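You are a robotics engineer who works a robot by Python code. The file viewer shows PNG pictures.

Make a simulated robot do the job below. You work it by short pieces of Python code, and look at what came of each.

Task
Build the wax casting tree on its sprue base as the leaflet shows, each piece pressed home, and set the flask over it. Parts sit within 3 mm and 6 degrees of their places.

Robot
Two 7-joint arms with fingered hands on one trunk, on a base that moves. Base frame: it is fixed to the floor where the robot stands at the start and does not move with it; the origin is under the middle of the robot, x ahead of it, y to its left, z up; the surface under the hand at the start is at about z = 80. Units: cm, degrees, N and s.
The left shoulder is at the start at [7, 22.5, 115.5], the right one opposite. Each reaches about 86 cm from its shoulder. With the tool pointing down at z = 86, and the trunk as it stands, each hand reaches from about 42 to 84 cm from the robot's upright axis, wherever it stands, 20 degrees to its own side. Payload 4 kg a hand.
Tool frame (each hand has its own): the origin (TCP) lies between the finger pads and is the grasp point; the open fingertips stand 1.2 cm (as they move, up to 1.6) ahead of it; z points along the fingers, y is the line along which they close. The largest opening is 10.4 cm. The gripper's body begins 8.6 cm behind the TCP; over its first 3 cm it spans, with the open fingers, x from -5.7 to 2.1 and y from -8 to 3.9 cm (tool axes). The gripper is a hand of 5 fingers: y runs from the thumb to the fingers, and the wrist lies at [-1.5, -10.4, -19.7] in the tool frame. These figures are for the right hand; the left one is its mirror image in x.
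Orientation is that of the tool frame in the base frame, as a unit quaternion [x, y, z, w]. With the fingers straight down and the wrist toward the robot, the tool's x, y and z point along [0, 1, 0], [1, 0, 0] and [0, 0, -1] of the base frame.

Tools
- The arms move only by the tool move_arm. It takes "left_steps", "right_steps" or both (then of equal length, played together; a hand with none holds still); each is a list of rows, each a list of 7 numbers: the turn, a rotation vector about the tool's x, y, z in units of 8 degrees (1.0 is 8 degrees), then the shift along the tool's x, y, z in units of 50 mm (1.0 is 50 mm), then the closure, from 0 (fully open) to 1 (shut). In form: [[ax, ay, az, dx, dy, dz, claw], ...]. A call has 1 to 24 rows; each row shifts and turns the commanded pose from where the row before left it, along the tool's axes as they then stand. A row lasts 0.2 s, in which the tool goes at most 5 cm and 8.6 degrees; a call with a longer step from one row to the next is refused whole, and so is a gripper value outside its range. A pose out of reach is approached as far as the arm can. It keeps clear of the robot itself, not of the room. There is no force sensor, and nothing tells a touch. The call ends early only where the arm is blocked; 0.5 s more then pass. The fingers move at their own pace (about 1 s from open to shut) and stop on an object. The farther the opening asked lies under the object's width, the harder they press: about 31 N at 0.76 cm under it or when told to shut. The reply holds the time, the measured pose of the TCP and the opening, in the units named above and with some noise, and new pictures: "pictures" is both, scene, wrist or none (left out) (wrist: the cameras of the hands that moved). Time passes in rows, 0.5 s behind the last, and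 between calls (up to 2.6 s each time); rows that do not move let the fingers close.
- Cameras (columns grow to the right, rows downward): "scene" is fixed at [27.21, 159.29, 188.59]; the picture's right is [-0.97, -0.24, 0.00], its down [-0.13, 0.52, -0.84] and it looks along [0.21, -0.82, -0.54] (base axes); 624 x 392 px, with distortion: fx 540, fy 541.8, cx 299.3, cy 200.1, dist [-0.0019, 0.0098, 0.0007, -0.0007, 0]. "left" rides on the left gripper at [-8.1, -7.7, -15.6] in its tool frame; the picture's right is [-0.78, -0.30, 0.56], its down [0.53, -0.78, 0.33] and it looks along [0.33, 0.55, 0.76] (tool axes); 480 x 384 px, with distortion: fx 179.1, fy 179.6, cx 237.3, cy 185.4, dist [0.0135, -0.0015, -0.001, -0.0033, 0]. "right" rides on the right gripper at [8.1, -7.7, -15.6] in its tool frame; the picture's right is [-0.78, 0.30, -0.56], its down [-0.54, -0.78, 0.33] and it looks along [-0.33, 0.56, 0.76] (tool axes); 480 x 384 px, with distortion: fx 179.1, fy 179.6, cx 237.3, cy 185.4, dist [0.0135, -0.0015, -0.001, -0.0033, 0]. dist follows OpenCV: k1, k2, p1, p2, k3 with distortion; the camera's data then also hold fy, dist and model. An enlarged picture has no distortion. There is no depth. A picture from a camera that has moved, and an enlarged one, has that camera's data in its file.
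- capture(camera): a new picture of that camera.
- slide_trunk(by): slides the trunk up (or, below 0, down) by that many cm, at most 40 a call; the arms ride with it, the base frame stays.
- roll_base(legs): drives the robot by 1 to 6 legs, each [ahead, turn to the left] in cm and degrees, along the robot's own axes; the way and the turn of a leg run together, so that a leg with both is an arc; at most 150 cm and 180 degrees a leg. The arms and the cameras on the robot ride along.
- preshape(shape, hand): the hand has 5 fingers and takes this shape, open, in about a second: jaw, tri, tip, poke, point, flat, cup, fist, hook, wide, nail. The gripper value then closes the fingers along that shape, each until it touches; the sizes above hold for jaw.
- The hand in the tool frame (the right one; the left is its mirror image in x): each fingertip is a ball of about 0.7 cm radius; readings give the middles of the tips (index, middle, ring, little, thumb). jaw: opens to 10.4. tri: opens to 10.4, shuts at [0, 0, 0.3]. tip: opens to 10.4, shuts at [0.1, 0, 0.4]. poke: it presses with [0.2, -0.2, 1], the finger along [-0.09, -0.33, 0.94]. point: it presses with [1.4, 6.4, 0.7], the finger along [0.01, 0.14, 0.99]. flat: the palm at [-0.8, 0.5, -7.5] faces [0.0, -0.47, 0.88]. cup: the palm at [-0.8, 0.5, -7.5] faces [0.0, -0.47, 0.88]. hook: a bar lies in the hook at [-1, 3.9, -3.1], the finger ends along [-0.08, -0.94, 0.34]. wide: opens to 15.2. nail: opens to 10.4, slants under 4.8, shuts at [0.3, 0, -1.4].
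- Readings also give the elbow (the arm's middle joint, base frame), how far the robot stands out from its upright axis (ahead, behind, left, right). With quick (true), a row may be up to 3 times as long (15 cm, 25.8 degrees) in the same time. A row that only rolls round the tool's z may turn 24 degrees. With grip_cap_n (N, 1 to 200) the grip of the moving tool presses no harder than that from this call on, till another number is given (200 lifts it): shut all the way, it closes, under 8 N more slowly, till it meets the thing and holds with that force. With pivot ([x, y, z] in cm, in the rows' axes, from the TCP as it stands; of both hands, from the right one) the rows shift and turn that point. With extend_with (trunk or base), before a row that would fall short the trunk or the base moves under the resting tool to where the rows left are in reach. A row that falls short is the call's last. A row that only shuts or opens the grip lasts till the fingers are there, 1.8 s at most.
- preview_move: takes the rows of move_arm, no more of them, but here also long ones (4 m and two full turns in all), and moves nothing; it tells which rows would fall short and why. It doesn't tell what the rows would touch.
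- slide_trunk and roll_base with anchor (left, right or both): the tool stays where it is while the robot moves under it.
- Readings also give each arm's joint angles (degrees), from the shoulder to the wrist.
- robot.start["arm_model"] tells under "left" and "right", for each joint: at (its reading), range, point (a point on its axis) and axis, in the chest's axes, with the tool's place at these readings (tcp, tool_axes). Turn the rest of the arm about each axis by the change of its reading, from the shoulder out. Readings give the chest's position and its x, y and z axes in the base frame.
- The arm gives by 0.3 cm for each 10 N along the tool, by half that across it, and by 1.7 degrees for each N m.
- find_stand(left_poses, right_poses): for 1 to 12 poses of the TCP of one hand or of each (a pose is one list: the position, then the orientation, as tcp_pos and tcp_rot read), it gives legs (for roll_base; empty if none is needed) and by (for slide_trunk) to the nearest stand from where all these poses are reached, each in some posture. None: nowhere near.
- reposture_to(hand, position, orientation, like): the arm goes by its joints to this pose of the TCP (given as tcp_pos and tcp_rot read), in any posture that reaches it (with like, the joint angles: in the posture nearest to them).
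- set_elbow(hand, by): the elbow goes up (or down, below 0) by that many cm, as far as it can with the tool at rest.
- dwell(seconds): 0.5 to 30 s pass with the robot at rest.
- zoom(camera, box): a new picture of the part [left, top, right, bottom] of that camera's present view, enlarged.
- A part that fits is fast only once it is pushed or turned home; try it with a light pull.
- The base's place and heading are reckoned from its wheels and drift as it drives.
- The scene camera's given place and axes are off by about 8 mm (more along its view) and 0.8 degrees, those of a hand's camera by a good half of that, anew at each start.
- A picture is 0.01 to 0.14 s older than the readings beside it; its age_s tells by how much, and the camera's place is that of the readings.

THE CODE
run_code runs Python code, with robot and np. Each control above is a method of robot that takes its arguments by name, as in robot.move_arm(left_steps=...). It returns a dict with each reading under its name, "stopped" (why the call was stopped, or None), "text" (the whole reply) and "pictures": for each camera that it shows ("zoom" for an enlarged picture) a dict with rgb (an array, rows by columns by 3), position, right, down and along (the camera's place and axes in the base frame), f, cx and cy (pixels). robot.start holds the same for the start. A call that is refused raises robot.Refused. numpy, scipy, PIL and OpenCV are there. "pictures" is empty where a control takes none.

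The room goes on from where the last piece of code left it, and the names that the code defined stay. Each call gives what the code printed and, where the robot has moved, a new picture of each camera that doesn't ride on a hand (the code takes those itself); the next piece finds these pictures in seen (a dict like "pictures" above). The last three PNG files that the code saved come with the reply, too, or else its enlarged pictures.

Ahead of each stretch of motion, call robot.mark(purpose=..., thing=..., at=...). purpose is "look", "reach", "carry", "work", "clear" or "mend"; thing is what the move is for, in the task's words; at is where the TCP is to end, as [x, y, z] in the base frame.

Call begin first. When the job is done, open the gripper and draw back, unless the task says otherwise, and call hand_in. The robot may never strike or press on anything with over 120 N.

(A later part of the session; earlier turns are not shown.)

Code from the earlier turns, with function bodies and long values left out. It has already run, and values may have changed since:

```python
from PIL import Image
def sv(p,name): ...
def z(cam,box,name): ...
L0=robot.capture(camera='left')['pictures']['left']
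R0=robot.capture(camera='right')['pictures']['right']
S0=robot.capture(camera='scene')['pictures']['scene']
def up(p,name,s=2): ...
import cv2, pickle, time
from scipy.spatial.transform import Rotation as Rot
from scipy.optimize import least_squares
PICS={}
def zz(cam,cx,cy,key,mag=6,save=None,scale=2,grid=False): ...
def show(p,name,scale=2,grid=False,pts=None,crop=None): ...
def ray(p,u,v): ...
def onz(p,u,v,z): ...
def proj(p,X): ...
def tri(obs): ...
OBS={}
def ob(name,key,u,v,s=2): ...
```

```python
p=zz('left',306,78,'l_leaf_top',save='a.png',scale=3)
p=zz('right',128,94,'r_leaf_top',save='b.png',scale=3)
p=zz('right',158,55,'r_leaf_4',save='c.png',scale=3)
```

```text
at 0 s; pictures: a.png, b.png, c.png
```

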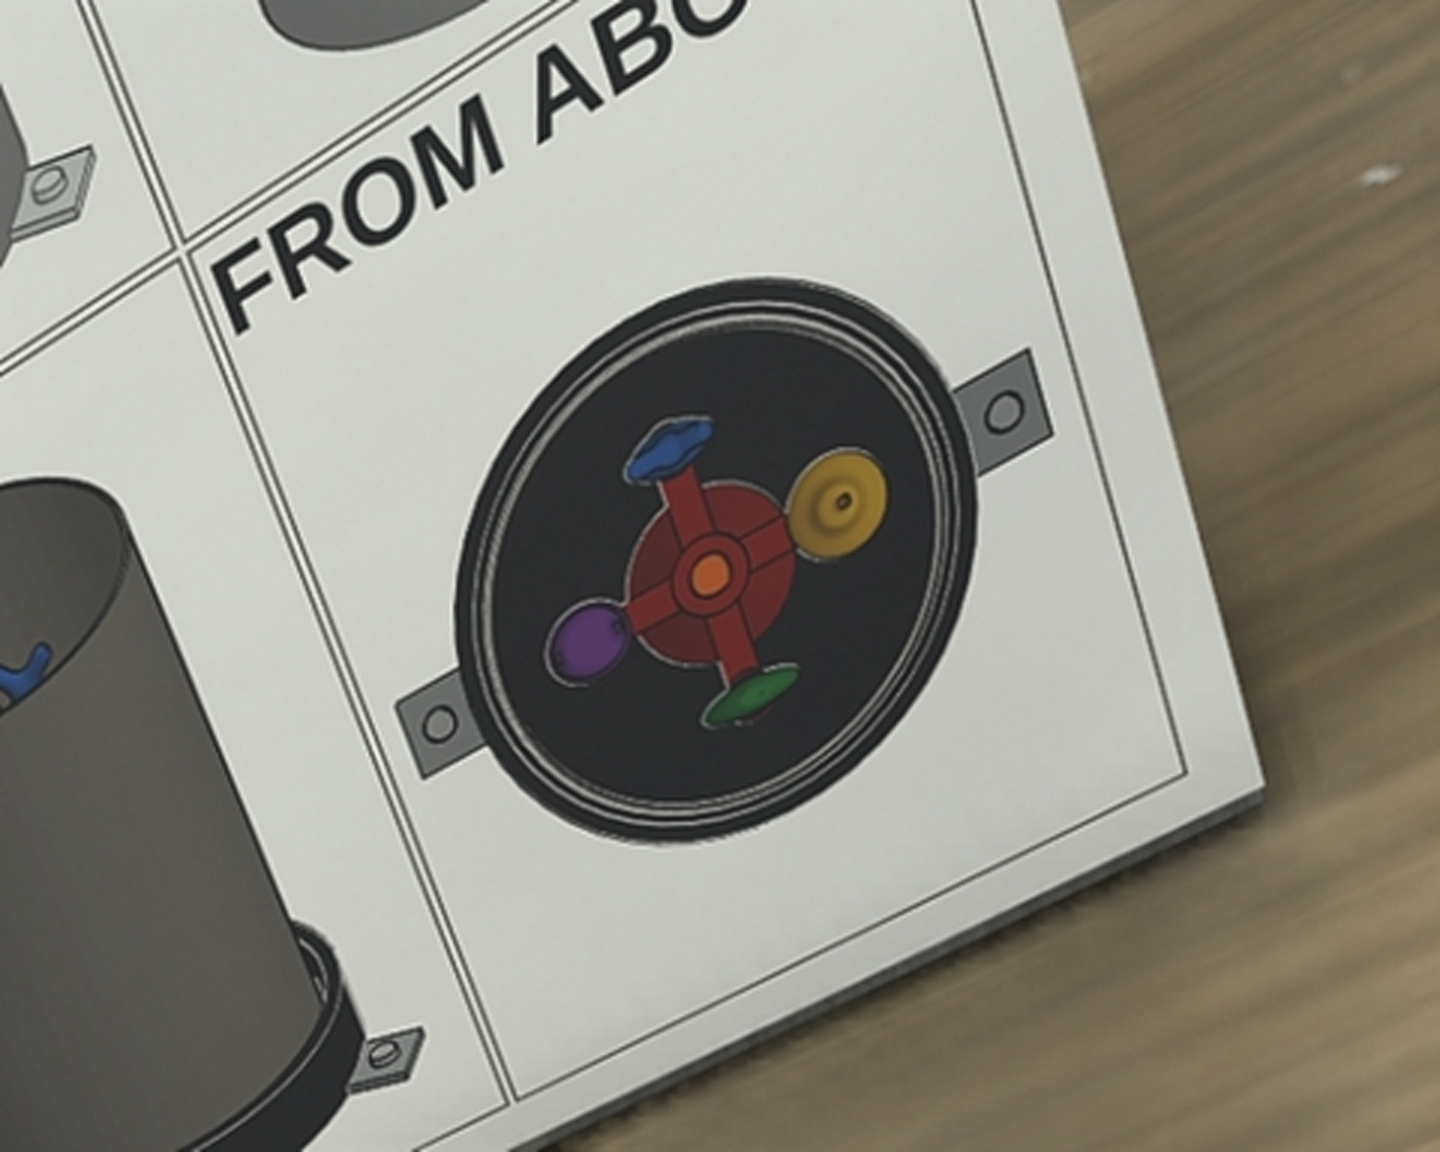

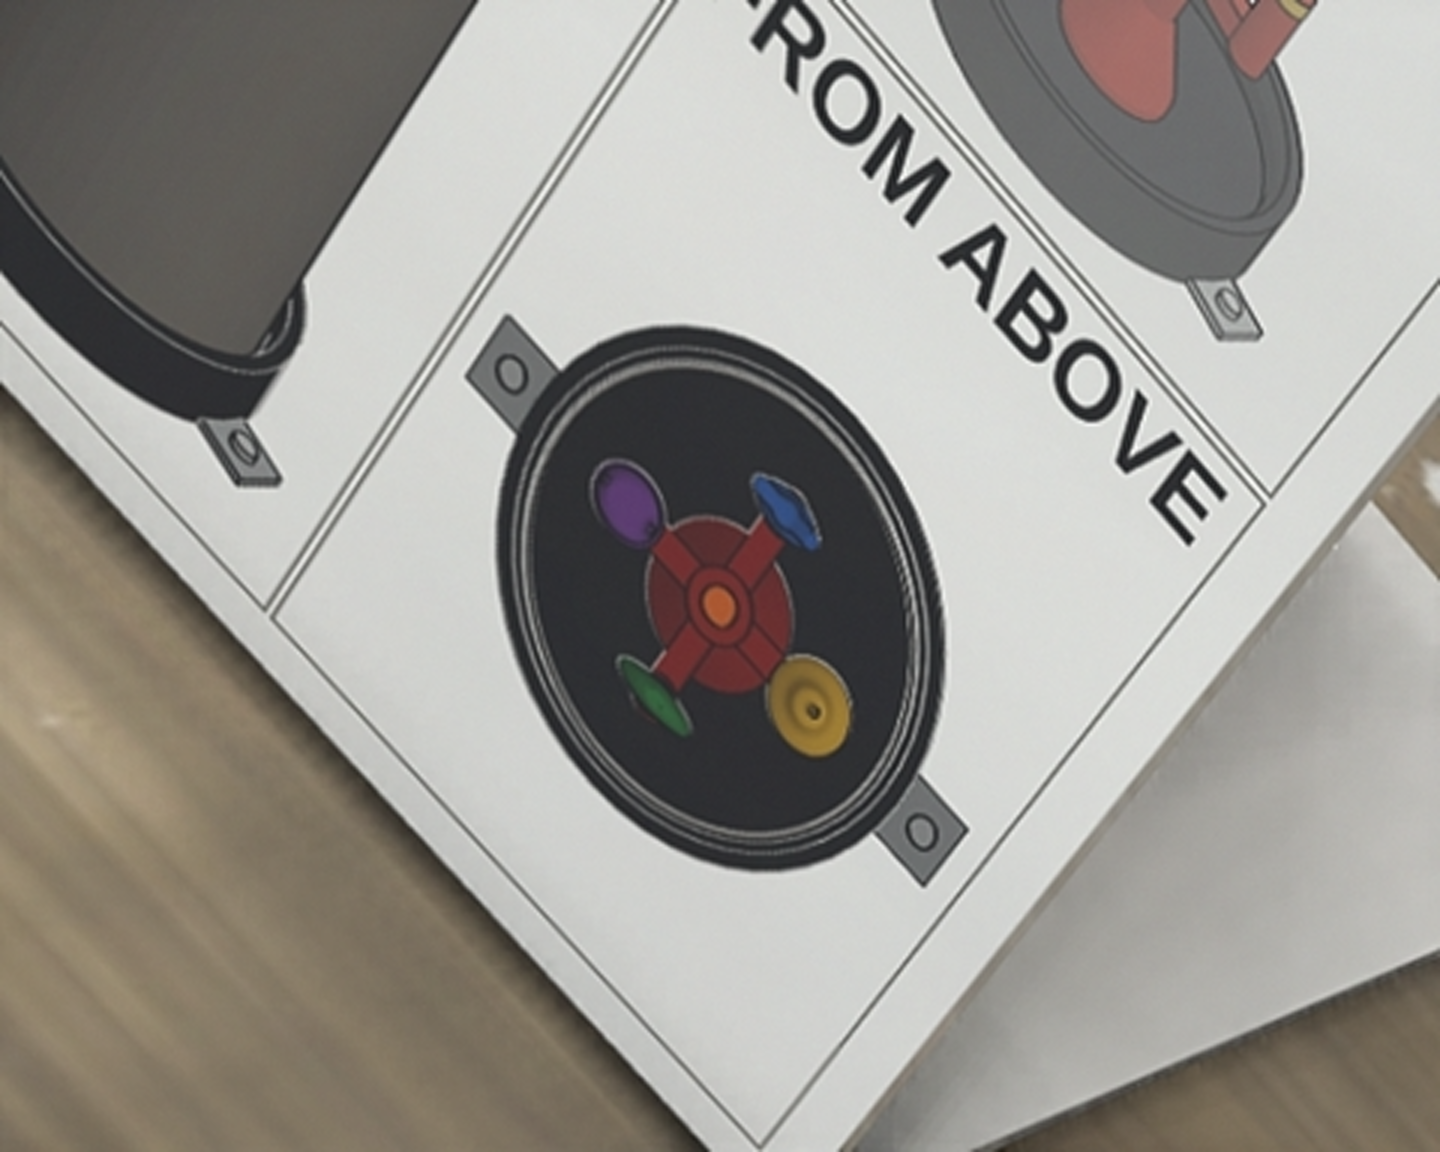

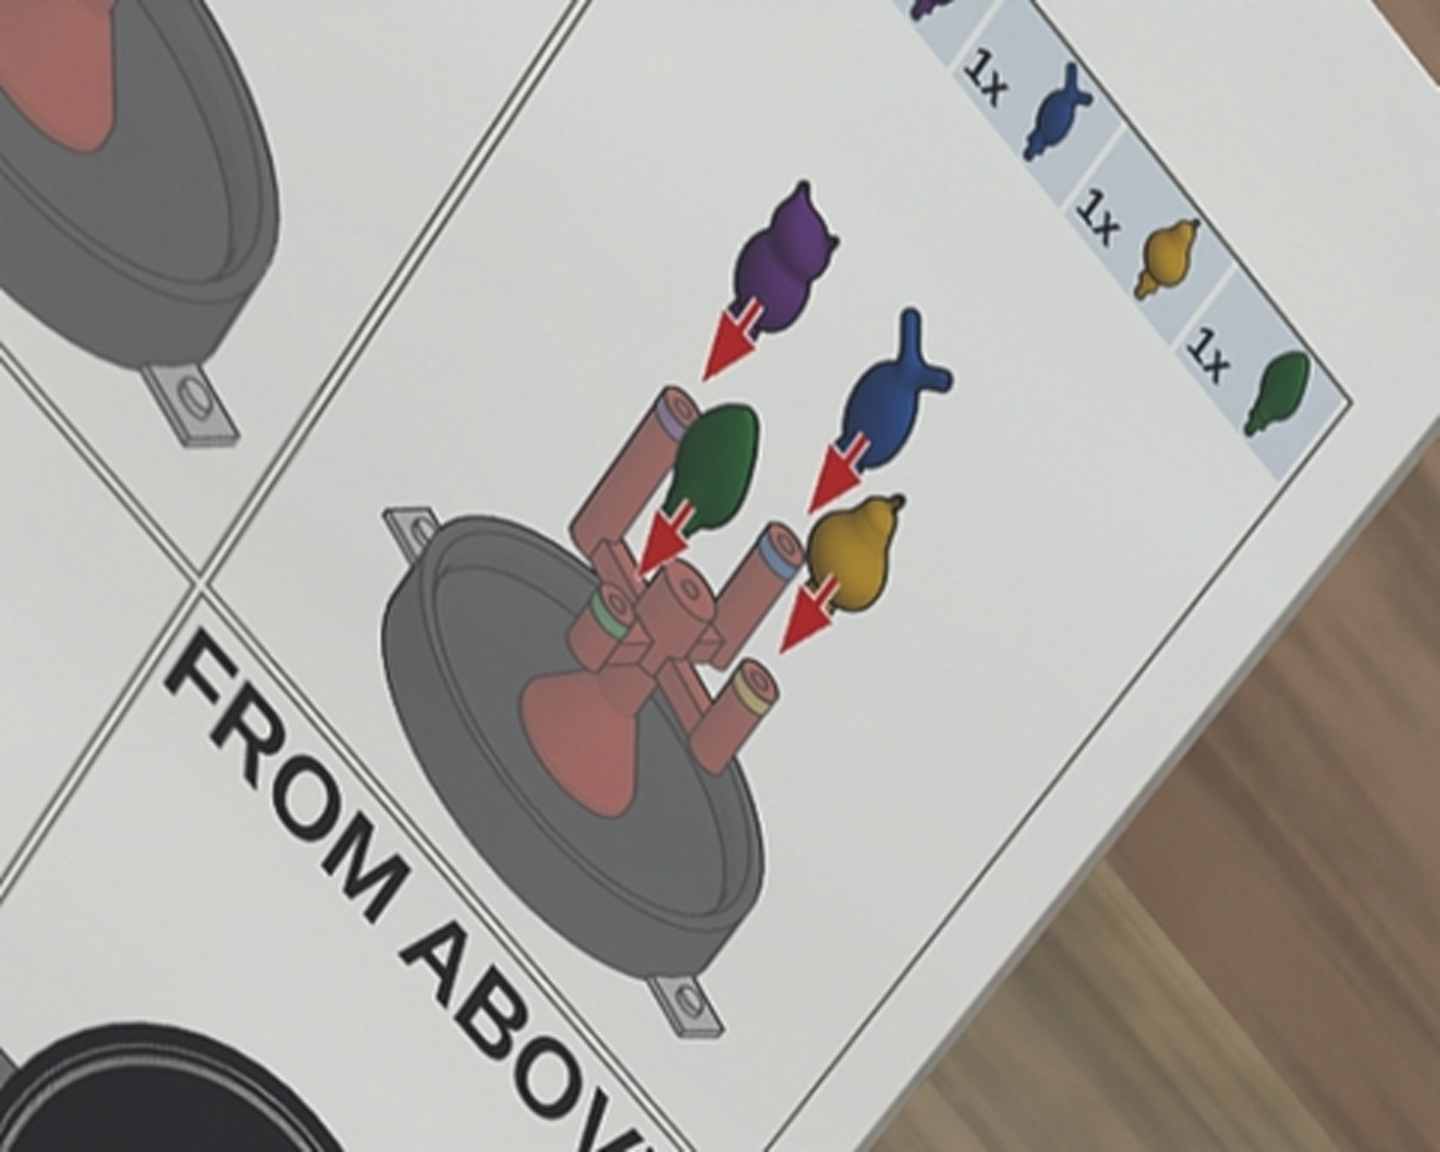

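```python
src=r'''
import numpy as np, cv2
STOPS={}
def cam_of(p): return dict(position=np.array(p['position'],float),R=ortho(np.stack([p['right'],p['down'],p['along']],1)))
def ortho(M):
    U,_,Vt=np.linalg.svd(M); return U@Vt
DELTA={'left':np.zeros(6),'right':np.zeros(6),'scene':np.zeros(6)}
def true_cam(stop,delta=None,eps=None):
    s=STOPS[stop]; d=DELTA[s['cam']] if delta is None else delta
    e=s.get('eps',np.zeros(6)) if eps is None else eps
    R=s['R']@Rot.from_rotvec(np.radians(d[3:]+e[3:])).as_matrix()
    return s['position']+s['R']@(d[:3]+e[:3]),R
def tiles(cam,stop,mag=3,region=None):
    W,H=(624,392) if cam=='scene' else (480,384)
    x0,y0,x1,y1=region or (0,0,W,H)
    w,h=W/mag,H/mag; out=[]
    nx=int(np.ceil((x1-x0)/w-1e-6)); ny=int(np.ceil((y1-y0)/h-1e-6))
    for l in np.linspace(x0,x1-w,nx):
        for t in np.linspace(y0,y1-h,ny):
            p=dict(robot.zoom(camera=cam,box=[l,t,l+w,t+h])['pictures']['zoom']); p['cam']=cam;p['stop']=stop; out.append(p)
    STOPS[stop]=dict(cam=cam,tiles=out,**cam_of(out[0])); return out
GX0,GX1,GY0,GY1,RES=35.,105.,-35.,85.,0.05
ZT=80.0
def mosaic(stop,z=None):
    z=ZT if z is None else z
    o,R=true_cam(stop)
    xs=np.arange(GX0,GX1,RES,dtype=np.float32); ys=np.arange(GY0,GY1,RES,dtype=np.float32)
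    X,Y=np.meshgrid(xs,ys,indexing='ij')
    P=np.stack([X-o[0],Y-o[1],np.full_like(X,z-o[2])],-1)@R.astype(np.float32)
    ok=P[...,2]>1; zz_=np.where(ok,P[...,2],1); a=P[...,0]/zz_; b=P[...,1]/zz_
    out=np.zeros(X.shape+(3,),np.uint8); m=np.zeros(X.shape,bool)
    for p in STOPS[stop]['tiles']:
        u=(a*p['f']+p['cx']).astype(np.float32); v=(b*p['f']+p['cy']).astype(np.float32)
        h,w=p['rgb'].shape[:2]; k=ok&(u>-1.5)&(u<w+0.5)&(v>-1.5)&(v<h+0.5)
        if not k.any(): continue
        im=cv2.remap(np.asarray(p['rgb'],np.uint8),u,v,cv2.INTER_LINEAR,borderMode=cv2.BORDER_REPLICATE)
        out[k]=im[k]; m|=k
    return out,m,(o,R,z)
'''
exec(src)
t=time.time()
tiles('left','L0',3); tiles('right','R0',3); tiles('scene','S0',5,(40,130,390,390))
print(time.time()-t)
for k,p in PICS.items(): p['stop']={'left':'L0','right':'R0','scene':'S0'}[p['cam']]
MOS={s:mosaic(s) for s in ['L0','R0','S0']}
for s,n in zip(MOS,['a.png','b.png','c.png']): Image.fromarray(cv2.resize(MOS[s][0][::-1,::-1],None,fx=0.55,fy=0.55,interpolation=cv2.INTER_AREA)).save(n)
print(time.time()-t)
```

```text
15.413933515548706
22.822546005249023
at 0 s; pictures: a.png, b.png, c.png
```

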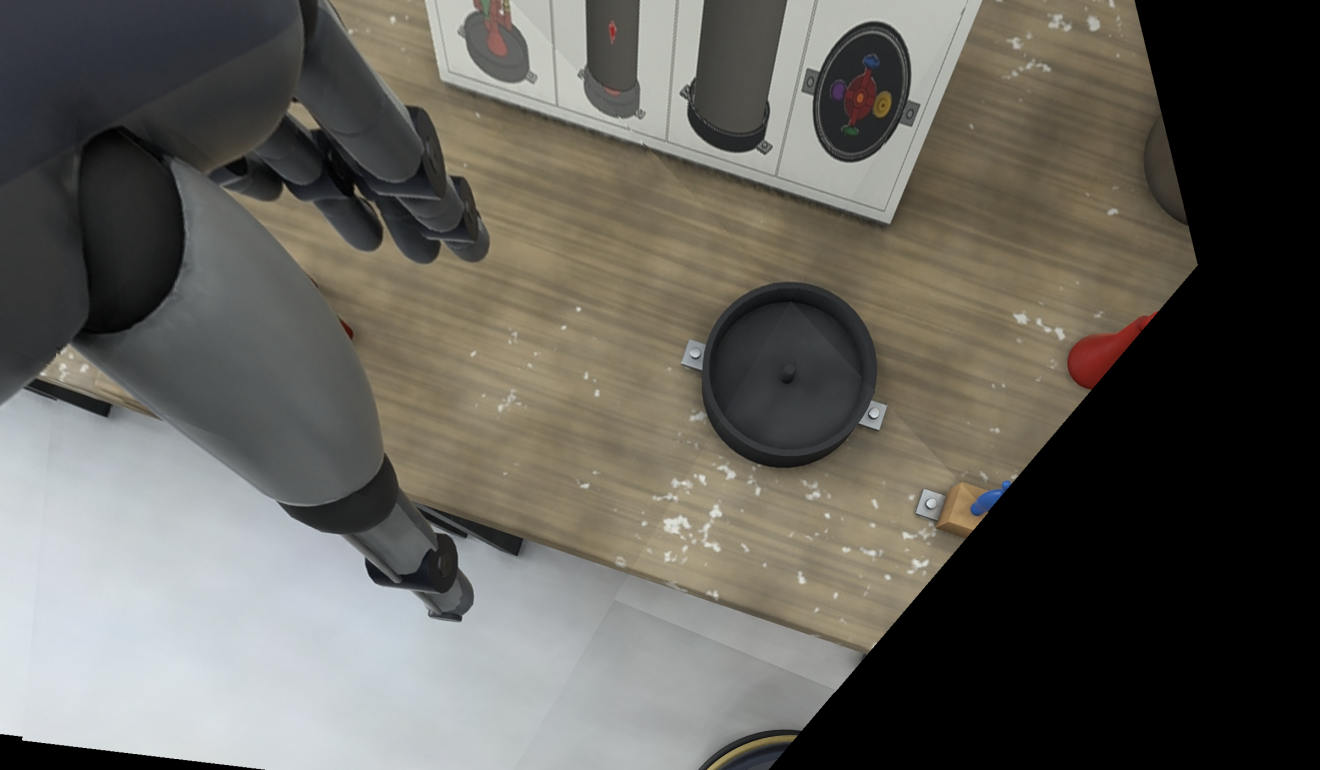

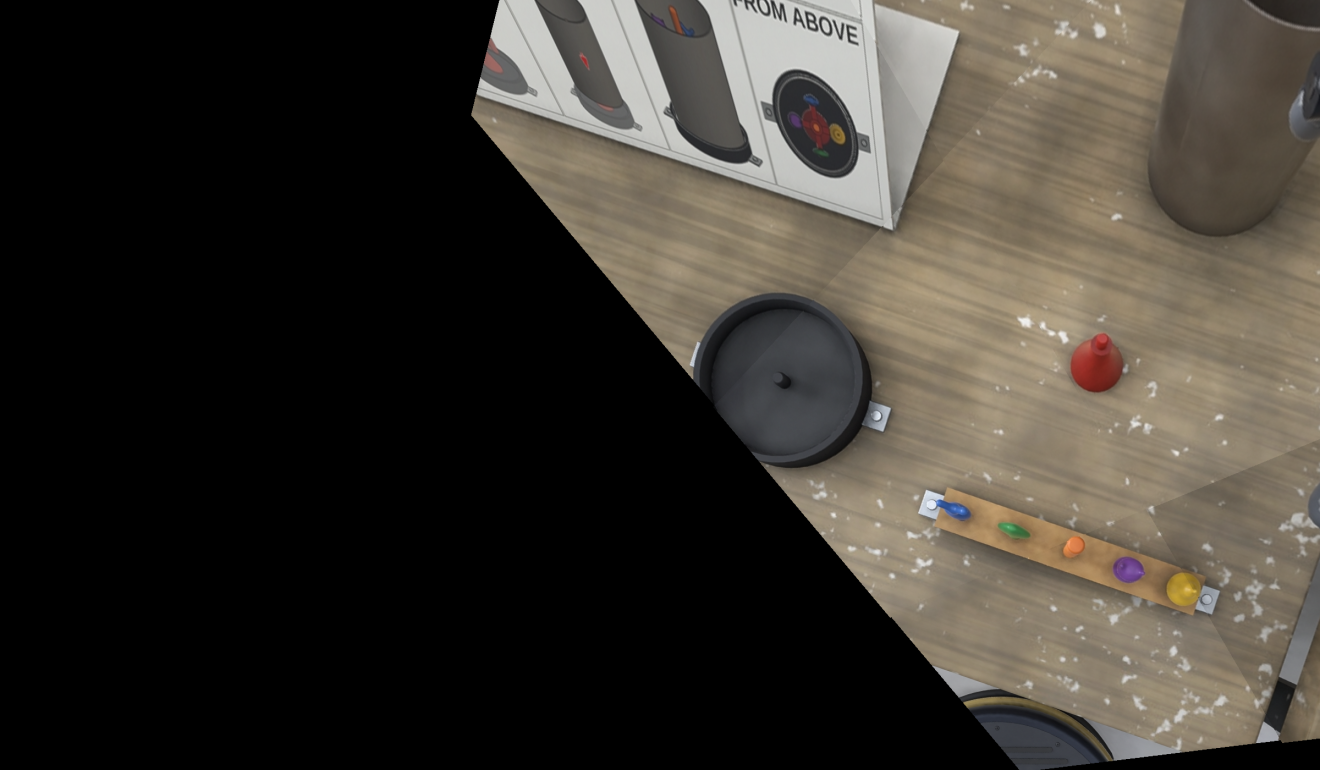

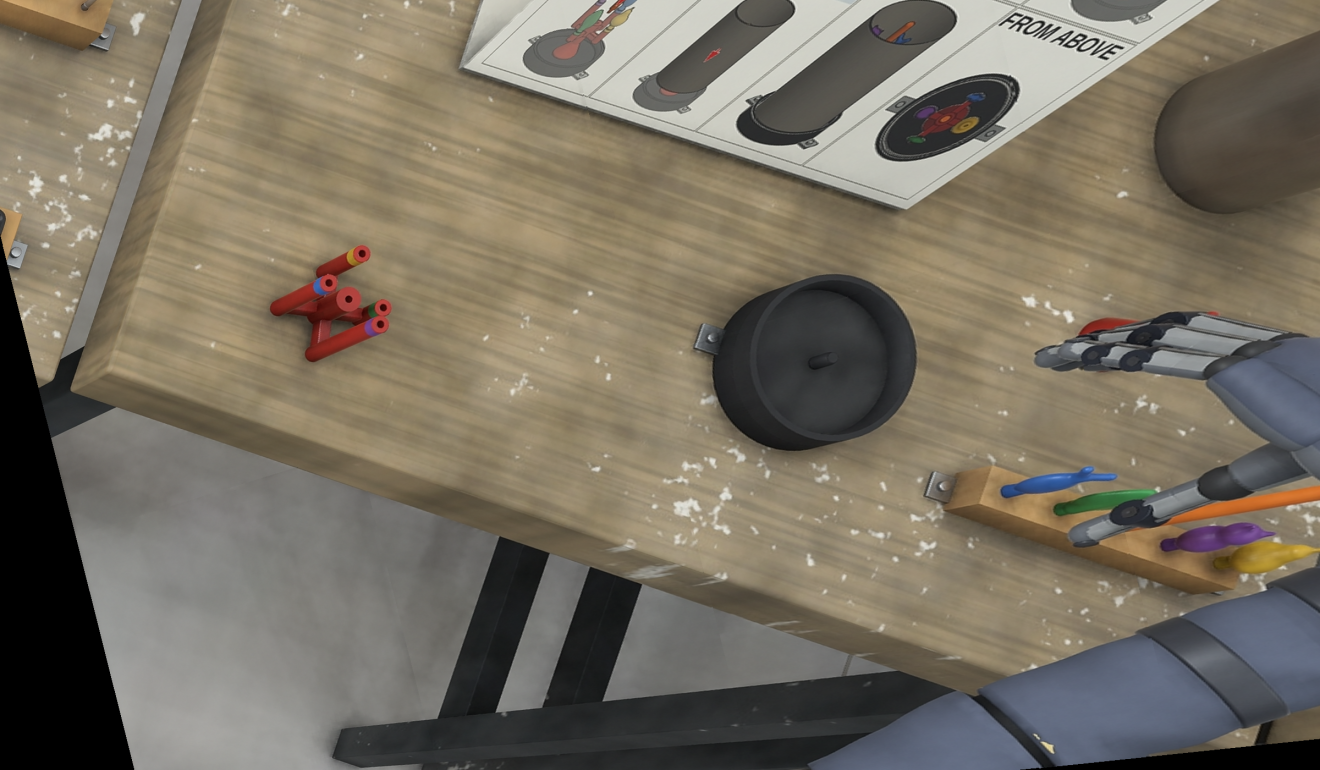

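```python
from scipy import ndimage as ndi
FEAT=[]  # dict(xy, tpl, obs{stop:(a,b)})
HP=24
def prep(M):
    im,m,_=M
    g=im[...,2].astype(np.float32); g=np.log(g+20)
    hp=cv2.GaussianBlur(g,(0,0),1.5)-cv2.GaussianBlur(g,(0,0),16)
    f=cv2.GaussianBlur(im,(0,0),1.5).astype(np.float32); r,gg,b=f[...,0],f[...,1],f[...,2]
    wood=(r>b*1.12)&(gg>b*1.06)&(r<gg*1.28)&(gg<b*1.6)&(r>60)&(r>=gg)
    return hp,wood&m,m
def toab(M,i,j):
    o,R,z=M[2]; P=(np.array([GX0+i*RES,GY0+j*RES,z])-o)@R; return P[:2]/P[2]
def intable(x,y):
    f=np.array([np.cos(np.radians(-18.4)),np.sin(np.radians(-18.4))]); l=np.array([-f[1],f[0]])
    d=np.array([x-70.3,y-13.4]); return -20<d@f<36 and -46<d@l<57
def match(stop,M,search=0.5,new=True,thr=0.85):
    hp,wood,m=prep(M); S=int(search/RES); n=0
    for F in FEAT:
        if F['ref']==stop: continue
        F['obs'].pop(stop,None)
        i,j=int(round((F['xy'][0]-GX0)/RES)),int(round((F['xy'][1]-GY0)/RES))
        if min(i,j)<HP+S or i+HP+S>=hp.shape[0] or j+HP+S>=hp.shape[1] or not m[i,j]: continue
        c=cv2.matchTemplate(hp[i-HP-S:i+HP+S+1,j-HP-S:j+HP+S+1],F['tpl'],cv2.TM_CCOEFF_NORMED)
        a,b=np.unravel_index(np.argmax(c),c.shape)
        if c[a,b]<thr or min(a,b)==0 or max(a,b)==2*S: continue
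        da=0.5*(c[a-1,b]-c[a+1,b])/(c[a-1,b]-2*c[a,b]+c[a+1,b]); db=0.5*(c[a,b-1]-c[a,b+1])/(c[a,b-1]-2*c[a,b]+c[a,b+1])
        ii,jj=i-S+a,j-S+b
        if not m[ii-HP:ii+HP+1,jj-HP:jj+HP+1].all(): continue
        F['obs'][stop]=toab(M,ii+da,jj+db); n+=1
    k=0
    if new:
        bright=hp>0.12
        good=(wood|ndi.binary_dilation(bright,iterations=4))&m
        frac=cv2.blur(good.astype(np.float32),(2*HP+9,2*HP+9)); wf=cv2.blur(wood.astype(np.float32),(2*HP+1,2*HP+1))
        mask=((frac>0.995)&(wf>0.55)&(hp>0.13)).astype(np.uint8)
        pts=cv2.goodFeaturesToTrack(cv2.GaussianBlur(hp,(0,0),2),400,0.02,36,mask=mask,blockSize=9)
        for j,i in (pts[:,0].astype(int) if pts is not None else []):
            xy=np.array([GX0+i*RES,GY0+j*RES])
            if min(i,j)<HP or i+HP>=hp.shape[0] or j+HP>=hp.shape[1] or not intable(*xy): continue
            if any(np.linalg.norm(F['xy']-xy)<1.6 for F in FEAT): continue
            FEAT.append(dict(xy=xy,ref=stop,tpl=hp[i-HP:i+HP+1,j-HP:j+HP+1].copy(),obs={stop:toab(M,i,j)})); k+=1
    return n,k
PTS={}
TOOLOBS=[]
def BA(verbose=True):
    global ZT
    fs=[F for F in FEAT if len(F['obs'])>1]
    ns=[n for n,l in OBS.items() if len(set(PICS[k]['stop'] for k,_,_ in l))>1]
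    hs=[s for s in STOPS if STOPS[s]['cam']!='scene']
    cams=['left','right','scene']
    for n in ns:
        if n not in PTS: PTS[n]=tri([(PICS[k],u,v) for k,u,v in OBS[n]])[0]
    x0=np.concatenate([DELTA[c] for c in cams]+[STOPS[s].get('eps',np.zeros(6)) for s in hs]+[[ZT]]+[F['xy'] for F in fs]+[PTS[n] for n in ns])
    i1=18+6*len(hs); i2=i1+1+2*len(fs)
    per={s:([],[],[]) for s in STOPS}
    for i,F in enumerate(fs):
        for s,ab in F['obs'].items(): per[s][0].append(i);per[s][1].append(ab);per[s][2].append(0.02)
    for i,n in enumerate(ns):
        for k,u,v in OBS[n]:
            p=PICS[k];s=p['stop'];per[s][0].append(len(fs)+i);per[s][1].append([(u-p['cx'])/p['f'],(v-p['cy'])/p['f']]);per[s][2].append(0.04)
    per={s:(np.array(a,int),np.array(b).reshape(-1,2),np.array(c)) for s,(a,b,c) in per.items()}
    def res(x,split=False):
        D={c:x[6*i:6*i+6] for i,c in enumerate(cams)}; E={s:x[18+6*i:24+6*i] for i,s in enumerate(hs)}
        P=np.vstack([np.c_[x[i1+1:i2].reshape(-1,2),np.full(len(fs),x[i1])],x[i2:].reshape(-1,3)])
        out={}
        for s,(idx,ab,sg) in per.items():
            if not len(idx): continue
            o,R=true_cam(s,D[STOPS[s]['cam']],E.get(s,np.zeros(6)))
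            d=np.c_[ab,np.ones(len(ab))]; d/=np.linalg.norm(d,axis=1)[:,None]
            Q=(P[idx]-o)@R
            e1=np.cross(d,[0,1,0]);e1/=np.linalg.norm(e1,axis=1)[:,None];e2=np.cross(d,e1)
            r=np.c_[(Q*e1).sum(1),(Q*e2).sum(1)]/sg[:,None]
            nr=np.linalg.norm(r,axis=1)[:,None]+1e-9
            out[s]=(r*(1 if split else np.sqrt(4*np.log1p(nr**2/4))/nr)).ravel()
        pr=[D['left']/[.3,.3,.4,.3,.3,.3],D['right']/[.3,.3,.4,.3,.3,.3],D['scene']/[.6,.6,1.2,.5,.5,.5]]+[E[s]/[.04,.04,.04,.08,.08,.08] for s in hs]+[[(x[i1]-80)/0.5]]
        for cam,fn in TOOLOBS: pr.append(fn(D[cam]))
        if split: return out,pr
        return np.concatenate(list(out.values())+pr)
    sol=least_squares(res,x0,method='lm' ,max_nfev=40*len(x0))
    x=sol.x
    for i,c in enumerate(cams): DELTA[c]=x[6*i:6*i+6].copy()
    for i,s in enumerate(hs): STOPS[s]['eps']=x[18+6*i:24+6*i].copy()
    ZT=float(x[i1])
    for i,F in enumerate(fs): F['xy']=x[i1+1+2*i:i1+3+2*i].copy()
    for i,n in enumerate(ns): PTS[n]=x[i2+3*i:i2+3*i+3].copy()
    for F in FEAT:
        if len(F['obs'])==1:
            s,ab=list(F['obs'].items())[0]; o,R=true_cam(s); d=R@np.r_[ab,1]; F['xy']=(o+d*(ZT-o[2])/d[2])[:2]
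    if verbose:
        sd=np.sqrt(np.diag(np.linalg.inv(sol.jac.T@sol.jac)))
        for i,c in enumerate(cams): print(c,DELTA[c],'+-',sd[6*i:6*i+6])
        print('ZT',round(ZT,3),'+-',round(sd[i1],3),len(fs),'features')
        out,_=res(x,True)
        for s in out: print(s,len(out[s])//2,'med',round(float(np.median(abs(out[s]))),2),STOPS[s].get('eps',''))
def C(p):
    if isinstance(p,str): p=PICS[p]
    q=dict(p); o,R=true_cam(p['stop']); q.update(position=o,right=R[:,0],down=R[:,1],along=R[:,2]); return q
def U(u,v,s=2): return (u+0.5)/s-0.5,(v+0.5)/s-0.5
BA()
MOS={s:mosaic(s) for s in ['L0','R0','S0']}
for s in ['R0','L0','S0','R0','L0']: print(s,match(s,MOS[s],search=0.8))
BA()
for n,v in PTS.items(): print(n,v)
```

```text
left [ 0.239  0.006  0.216  0.034 -0.019  0.099] +- [0.253 0.252 0.293 0.25  0.266 0.217]
right [ 0.043 -0.135 -0.418  0.253 -0.147 -0.117] +- [0.263 0.25  0.294 0.22  0.246 0.205]
scene [-0.104  0.105 -0.072 -0.185  0.451  0.017] +- [0.509 0.545 1.095 0.179 0.167 0.24 ]
ZT 80.0 +- 0.5 0 features
L0 11 med 0.26 [ 0.004  0.     0.002  0.002 -0.001  0.007]
R0 13 med 0.18 [ 0.001 -0.002 -0.004  0.018 -0.01  -0.008]
S0 14 med 0.23 
R0 (0, 86)
L0 (29, 43)
S0 (77, 17)
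R0 (1, 0)
L0 (31, 0)
left [ 0.325  0.042  0.328  0.292 -0.022  0.019] +- [0.216 0.211 0.232 0.114 0.095 0.133]
right [ 0.063 -0.216 -0.413  0.186 -0.194  0.021] +- [0.243 0.223 0.244 0.119 0.118 0.138]
scene [ 0.099  0.165 -0.169 -0.092  0.378 -0.083] +- [0.421 0.246 0.912 0.02  0.129 0.083]
ZT 80.224 +- 0.304 89 features
L0 82 med 0.11 [ 0.006  0.001  0.003  0.021 -0.002  0.001]
R0 61 med 0.12 [ 0.001 -0.004 -0.004  0.013 -0.014  0.001]
S0 93 med 0.13 
peg [69.779 13.604 82.771]
bscrewR [67.08   5.661 80.718]
bscrewL [72.466 21.499 80.739]
rscrewL [59.026  0.621 80.777]
rNL [56.931 -0.005 82.368]
rFL [60.324 -1.119 82.385]
rNR [ 49.254 -22.593  82.291]
peartip [ 51.498 -21.385  87.424]
rodtop [ 54.778 -11.826  93.465]
conetop0 [ 71.844 -14.223  86.227]
rtabN [58.227  1.878 80.404]
rtabF [60.407  1.153 80.413]
btabRF [67.85   4.405 80.425]
btabLN [71.693 22.795 80.449]
btabLF [73.867 21.991 80.405]
at 0 s; pictures: none, as the robot has not moved
```

```python
ST=dict(robot.start)
def pose(r,h): return np.array(r[h+'_tcp_pos'],float),Rot.from_quat(r[h+'_tcp_rot']).as_matrix()
def sphere_pts(p,c,r,n=36):
    o=p['position']; d=c-o; L=np.linalg.norm(d); d/=L; e1=np.cross(d,[0,0,1.]);e1/=np.linalg.norm(e1);e2=np.cross(d,e1)
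    t=np.linspace(0,2*np.pi,n,endpoint=False)[:,None]; rr=r*np.sqrt(1-r*r/L/L)
    return proj(p,c-d*r*r/L+rr*(np.cos(t)*e1+np.sin(t)*e2))
def circ(c,r,n=48,ax=None):
    t=np.linspace(0,2*np.pi,n,endpoint=False)
    P=np.c_[r*np.cos(t),r*np.sin(t),0*t]
    if ax is not None: P=P@ax.T
    return np.array(c)+P
def zat(cam,stop,X,key,mag=6,save=None,scale=2):
    base={'left':L0,'right':R0,'scene':S0}[cam]; q=dict(base)
    o,R=true_cam(stop); q.update(position=o,right=R[:,0],down=R[:,1],along=R[:,2])
    u,v=proj(q,X)[0]; p=zz(cam,u,v,key,mag); p['stop']=stop
    if save: show(p,save,scale)
    return C(p)
t,R=pose(ST,'right'); tips=np.array(ST['right_fingertips'])@R.T+t
p=zat('right','R0',tips[0],'r0_index'); show(p,'a.png',pts=np.vstack([sphere_pts(p,c,0.7) for c in tips[:4]]))
p=zat('right','R0',tips[4],'r0_thumb'); show(p,'b.png',pts=sphere_pts(p,tips[4],0.7))
t,R=pose(ST,'left'); tips=np.array(ST['left_fingertips'])@R.T+t
p=zat('scene','S0',t+[0,0,5],'s0_lhand',mag=6); show(p,'c.png',pts=np.vstack([sphere_pts(p,c,0.7) for c in tips]))
```

```text
at 0 s; pictures: a.png, b.png, c.png
```

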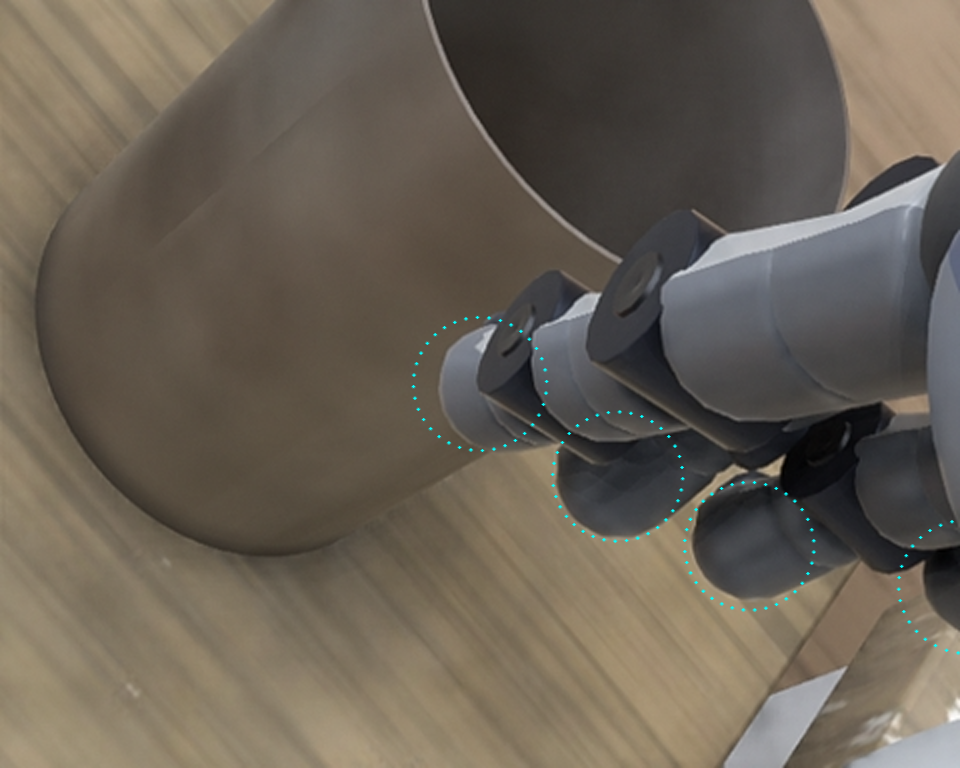

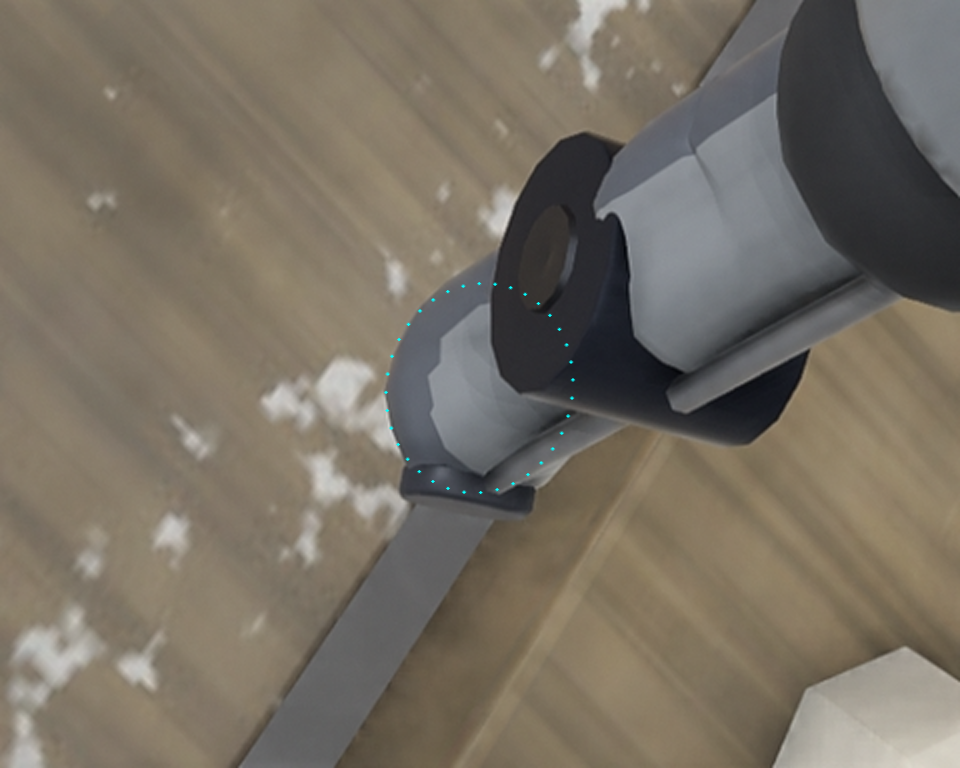

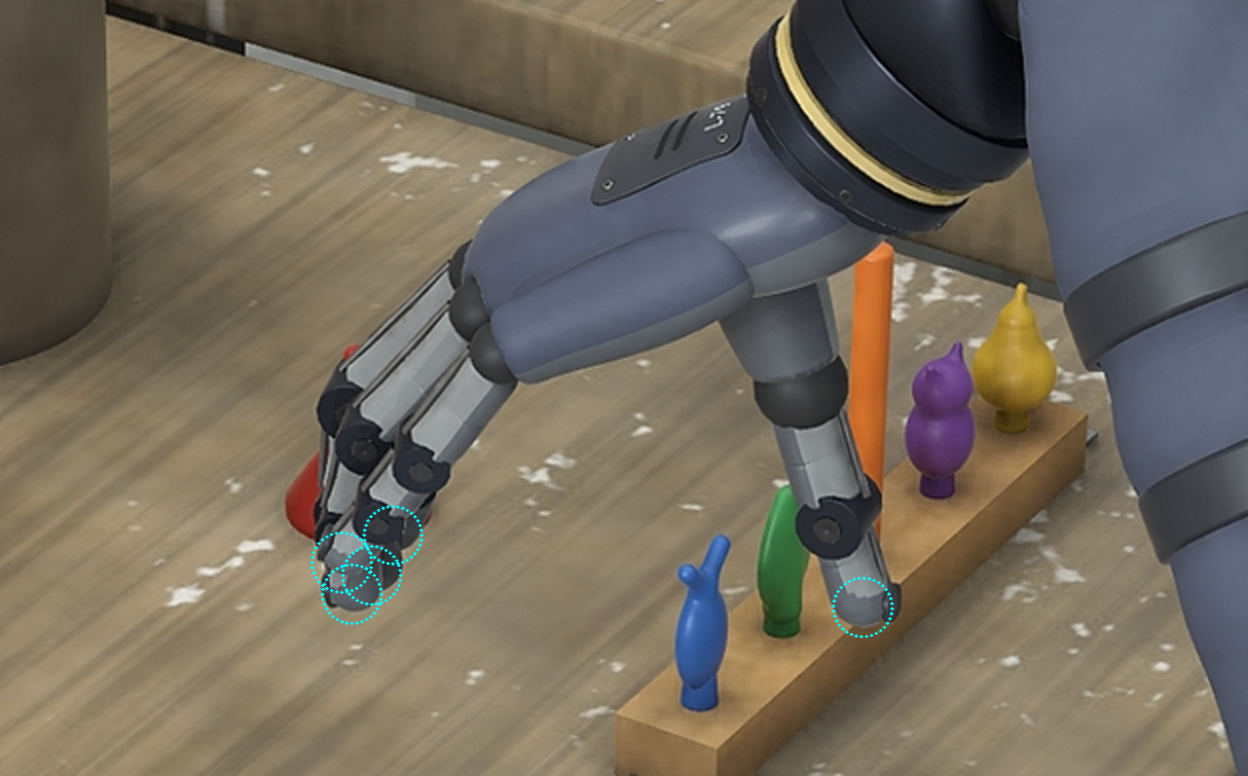

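```python
p=C('s_cross')
tops=dict(y=U(480,266),b=U(536,370),p=U(752,265),g=U(697,247),h=U(621,329))
bots=dict(b=U(553,544),p=U(769,480),y=U(492,397))
ang=dict(b=0,p=90,g=180,y=270)
def cross_pts(c,yaw,Rr,H):
    d={k:np.array([c[0]+Rr*np.cos(np.radians(yaw+a)),c[1]+Rr*np.sin(np.radians(yaw+a)),c[2]+H[k]]) for k,a in ang.items()}
    d['h']=np.array([c[0],c[1],c[2]+H['h']]); return d
def f(x):
    H=dict(zip('ybpgh',x[4:9])); d=cross_pts([x[0],x[1],ZT],x[2],x[3],H); r=[]
    for k in tops: r+=list(proj(p,d[k])[0]-tops[k])
    for k in bots:
        q=proj(p,circ([d[k][0],d[k][1],ZT],0.79,200)); r.append(q[:,1].max()-bots[k][1]); r.append(0.5*(proj(p,[d[k][0],d[k][1],ZT])[0,0]-{'b':U(551,0),'p':U(768,0),'y':U(491,0)}[k][0]))
    return r
s=least_squares(f,[75,55,75,3.5,3,4,5,2,3]); print(s.x,np.round(s.fun,2)); CR=s.x
H=dict(zip('ybpgh',CR[4:9])); d=cross_pts([CR[0],CR[1],ZT],CR[2],CR[3],H)
pts=[]
for k in d:
    r=1.1 if k=='h' else 0.79
    pts+= [proj(p,circ(d[k],r,24)),proj(p,circ(d[k],0.33,12)),proj(p,circ([d[k][0],d[k][1],ZT],r,24))]
show(p,'a.png',4,pts=np.vstack(pts),crop=(200,90,430,300))
# cone
p=C('r_cone'); c=PTS['conetop0']; print(c)
show(p,'b.png',5,pts=np.vstack([proj(p,circ([c[0],c[1],z],r,30)) for z,r in[(ZT,2.3),(c[2],0.35),(c[2]-1.1,0.5),(c[2]-1.1,0.85)]]),crop=(170,130,310,260))
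p=C('l_cone')
show(p,'c.png',2,pts=np.vstack([proj(p,circ([c[0],c[1],z],r,30)) for z,r in[(ZT,2.3),(c[2],0.35),(c[2]-1.1,0.5),(c[2]-1.1,0.85),(c[2]-3,0.85)]]))
```

```text
[75.061 56.477 82.32   3.688  3.431  4.699  6.006  2.135  2.723] [-0.13  0.02 -0.09  0.01 -0.04  0.    0.06 -0.01 -0.18  0.02  0.03  0.38 -0.01  0.09 -0.07  0.32]
[ 71.844 -14.223  86.227]
at 0 s; pictures: a.png, b.png, c.png
```

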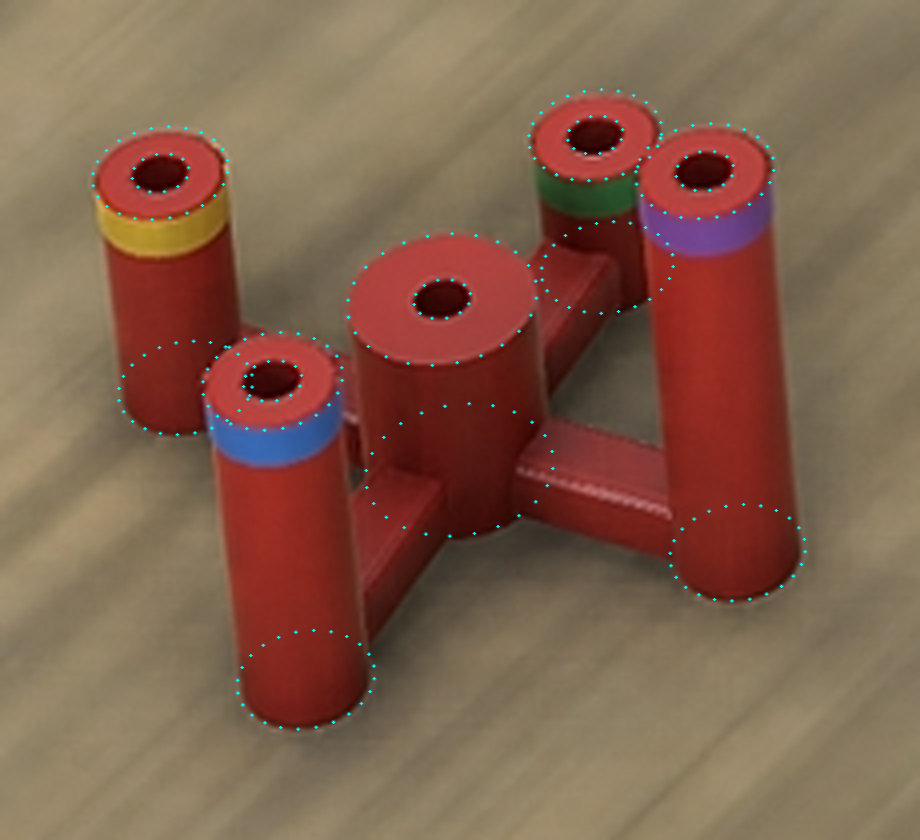

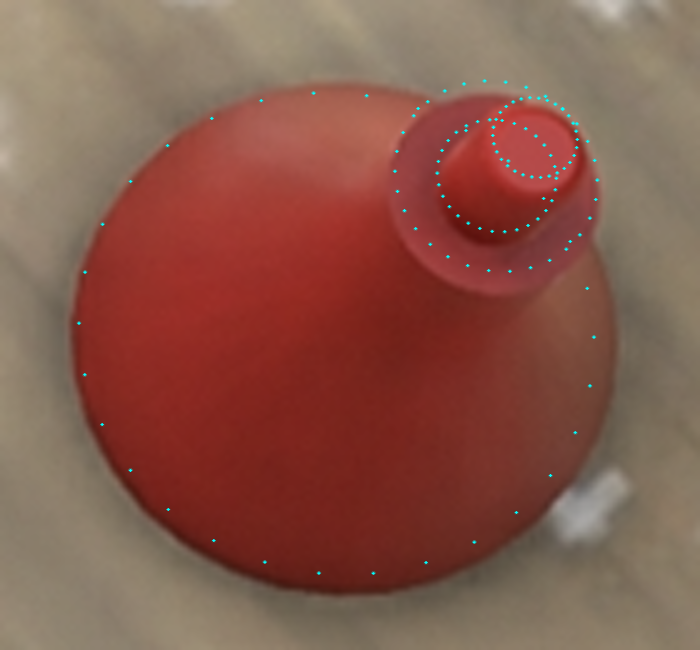

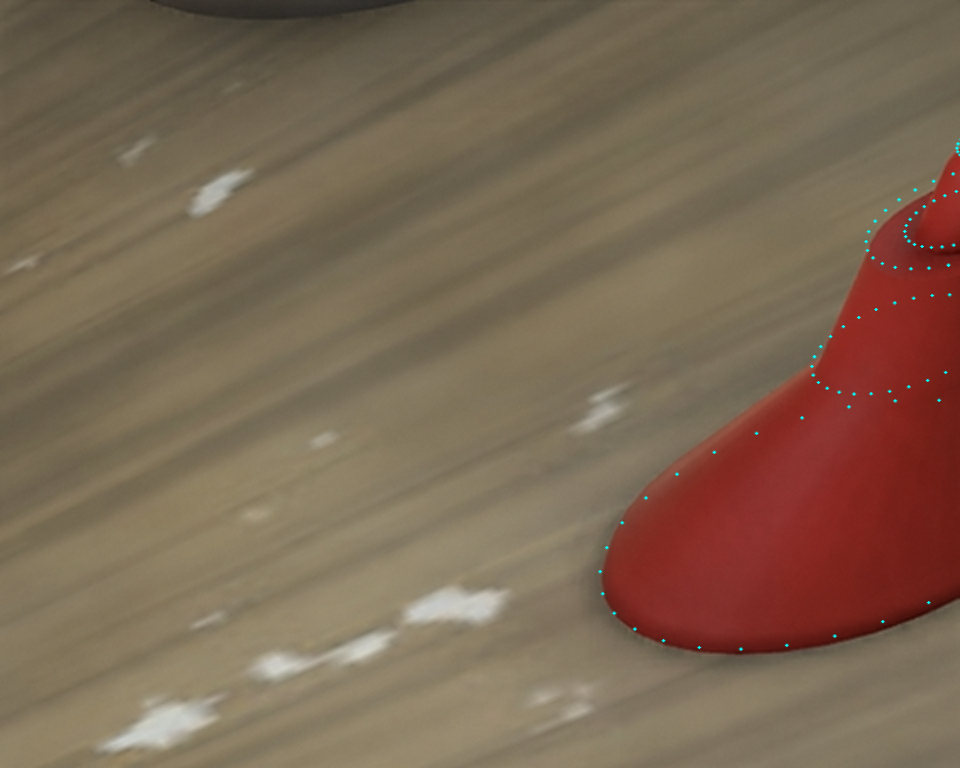

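```python
def fit_circ(obs,x0,fix={}):
    # obs: [(pic,[(u,v)..])]; horizontal circle x,y,z,r
    def full(x):
        y=np.array(x,float)
        for k,v in fix.items(): y[k]=v
        return y
    def f(x):
        y=full(x); r=[]
        for p,uv in obs:
            for u,v in uv:
                X=onz(p,u,v,y[2]); r.append(np.hypot(X[0]-y[0],X[1]-y[1])-y[3])
        return np.r_[r,1e-4*(x-np.array(x0))]
    s=least_squares(f,x0); return full(s.x),np.round(s.fun[:-4],3)
sf,rf=C('s_flask'),C('r_flask')
print('flask top',*fit_circ([(sf,[U(414,178),U(580,104),U(739,168),U(575,240),U(480,229),U(680,222)]),(rf,[U(455,190),U(560,60),U(815,340),U(500,335),U(600,440),U(700,120)])],[89,-26,98,5.5]))
print('flask bot',*fit_circ([(sf,[U(441,608),U(500,653),U(590,665),U(700,643),U(747,598)]),(rf,[U(138,490),U(160,580),U(230,662),U(335,697)])],[89,-26,80,5.5],{2:ZT}))
sb,lb,rb=C('s_base'),C('l_base'),C('r_base')
print('base outer top',*fit_circ([(sb,[U(353,405),U(610,254),U(863,400),U(610,548)]),(lb,[U(79,425),U(520,72),U(817,300),U(370,655)]),(rb,[U(450,683)])],[70,13,83,7]))
print('base inner top',*fit_circ([(sb,[U(372,405),U(610,264),U(845,400),U(610,535)]),(lb,[U(103,425),U(510,93),U(783,300),U(370,630)]),(rb,[U(450,650),U(947,330)])],[70,13,83,6.5]))
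print('base floor',*fit_circ([(sb,[U(610,304),U(450,342),U(770,342)]),(lb,[U(127,425),U(490,136),U(765,320)]),(rb,[U(360,3),U(928,320)])],[70,13,81,6.2]))
print('peg foot',*fit_circ([(sb,[U(589,430),U(609,441),U(629,429)]),(lb,[U(385,382),U(412,403),U(445,372)]),(rb,[U(499,325),U(458,353),U(415,335)])],[70,13,81,.6]))
sr,r1,r2=C('s_rack'),C('r_rack1'),C('r_rack2')
zr=np.mean([PTS[k][2] for k in('rNL','rFL','rNR')]);print('rack top',zr)
for n,uv in dict(fish=(503,571),leaf=(585,498),cat=(740,360),pear=(814,295)).items(): print(n,onz(sr,*U(*uv),zr))
print('fish tails',tri([(sr,*U(491,446)),(r1,*U(232,193))]),tri([(sr,*U(525,416)),(r1,*U(335,281))]))
print('cat ears',tri([(sr,*U(735,243)),(r2,*U(450,305))]),tri([(sr,*U(762,219)),(r2,*U(528,383))]))
print('leaf top',tri([(sr,*U(589,362)),(r1,*U(530,480))]))
show(sr,'a.png',4,crop=(220,50,460,310))
```

```text
flask top [ 89.996 -25.347  99.142   6.419] [-0.025 -0.057  0.009 -0.007 -0.019  0.018 -0.066 -0.021 -0.025  0.056  0.013  0.124]
flask bot [ 90.012 -25.357  80.224   6.4  ] [ 0.012  0.015 -0.042  0.065  0.023 -0.026 -0.007 -0.009 -0.032]
base outer top [69.76  13.581 82.781  7.36 ] [-0.028  0.03  -0.038  0.028 -0.01   0.007 -0.009  0.017  0.003]
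base inner top [69.762 13.566 82.797  6.797] [-0.006  0.018  0.007  0.015 -0.018 -0.012 -0.008  0.01  -0.025  0.019]
base floor [69.818 13.568 81.562  6.514] [-0.002  0.036 -0.016 -0.017 -0.035  0.024  0.013 -0.003]
peg foot [69.785 13.597 81.626  0.594] [-0.04   0.     0.008  0.045  0.019  0.011 -0.004  0.015 -0.054]
rack top 82.34812801172284
fish [58.03  -2.623 82.348]
leaf [56.421 -7.344 82.348]
cat [ 53.214 -16.752  82.348]
pear [ 51.592 -21.427  82.348]
fish tails (array([58.278, -1.479, 87.466]), [0.021, 0.021]) (array([57.69 , -3.336, 87.52 ]), [0.044, 0.044])
cat ears (array([ 53.457, -15.703,  87.229]), [0.036, 0.036]) (array([ 52.872, -17.393,  87.248]), [0.02, 0.02])
leaf top (array([56.388, -7.174, 87.361]), [0.047, 0.047])
at 0 s; pictures: a.png
```

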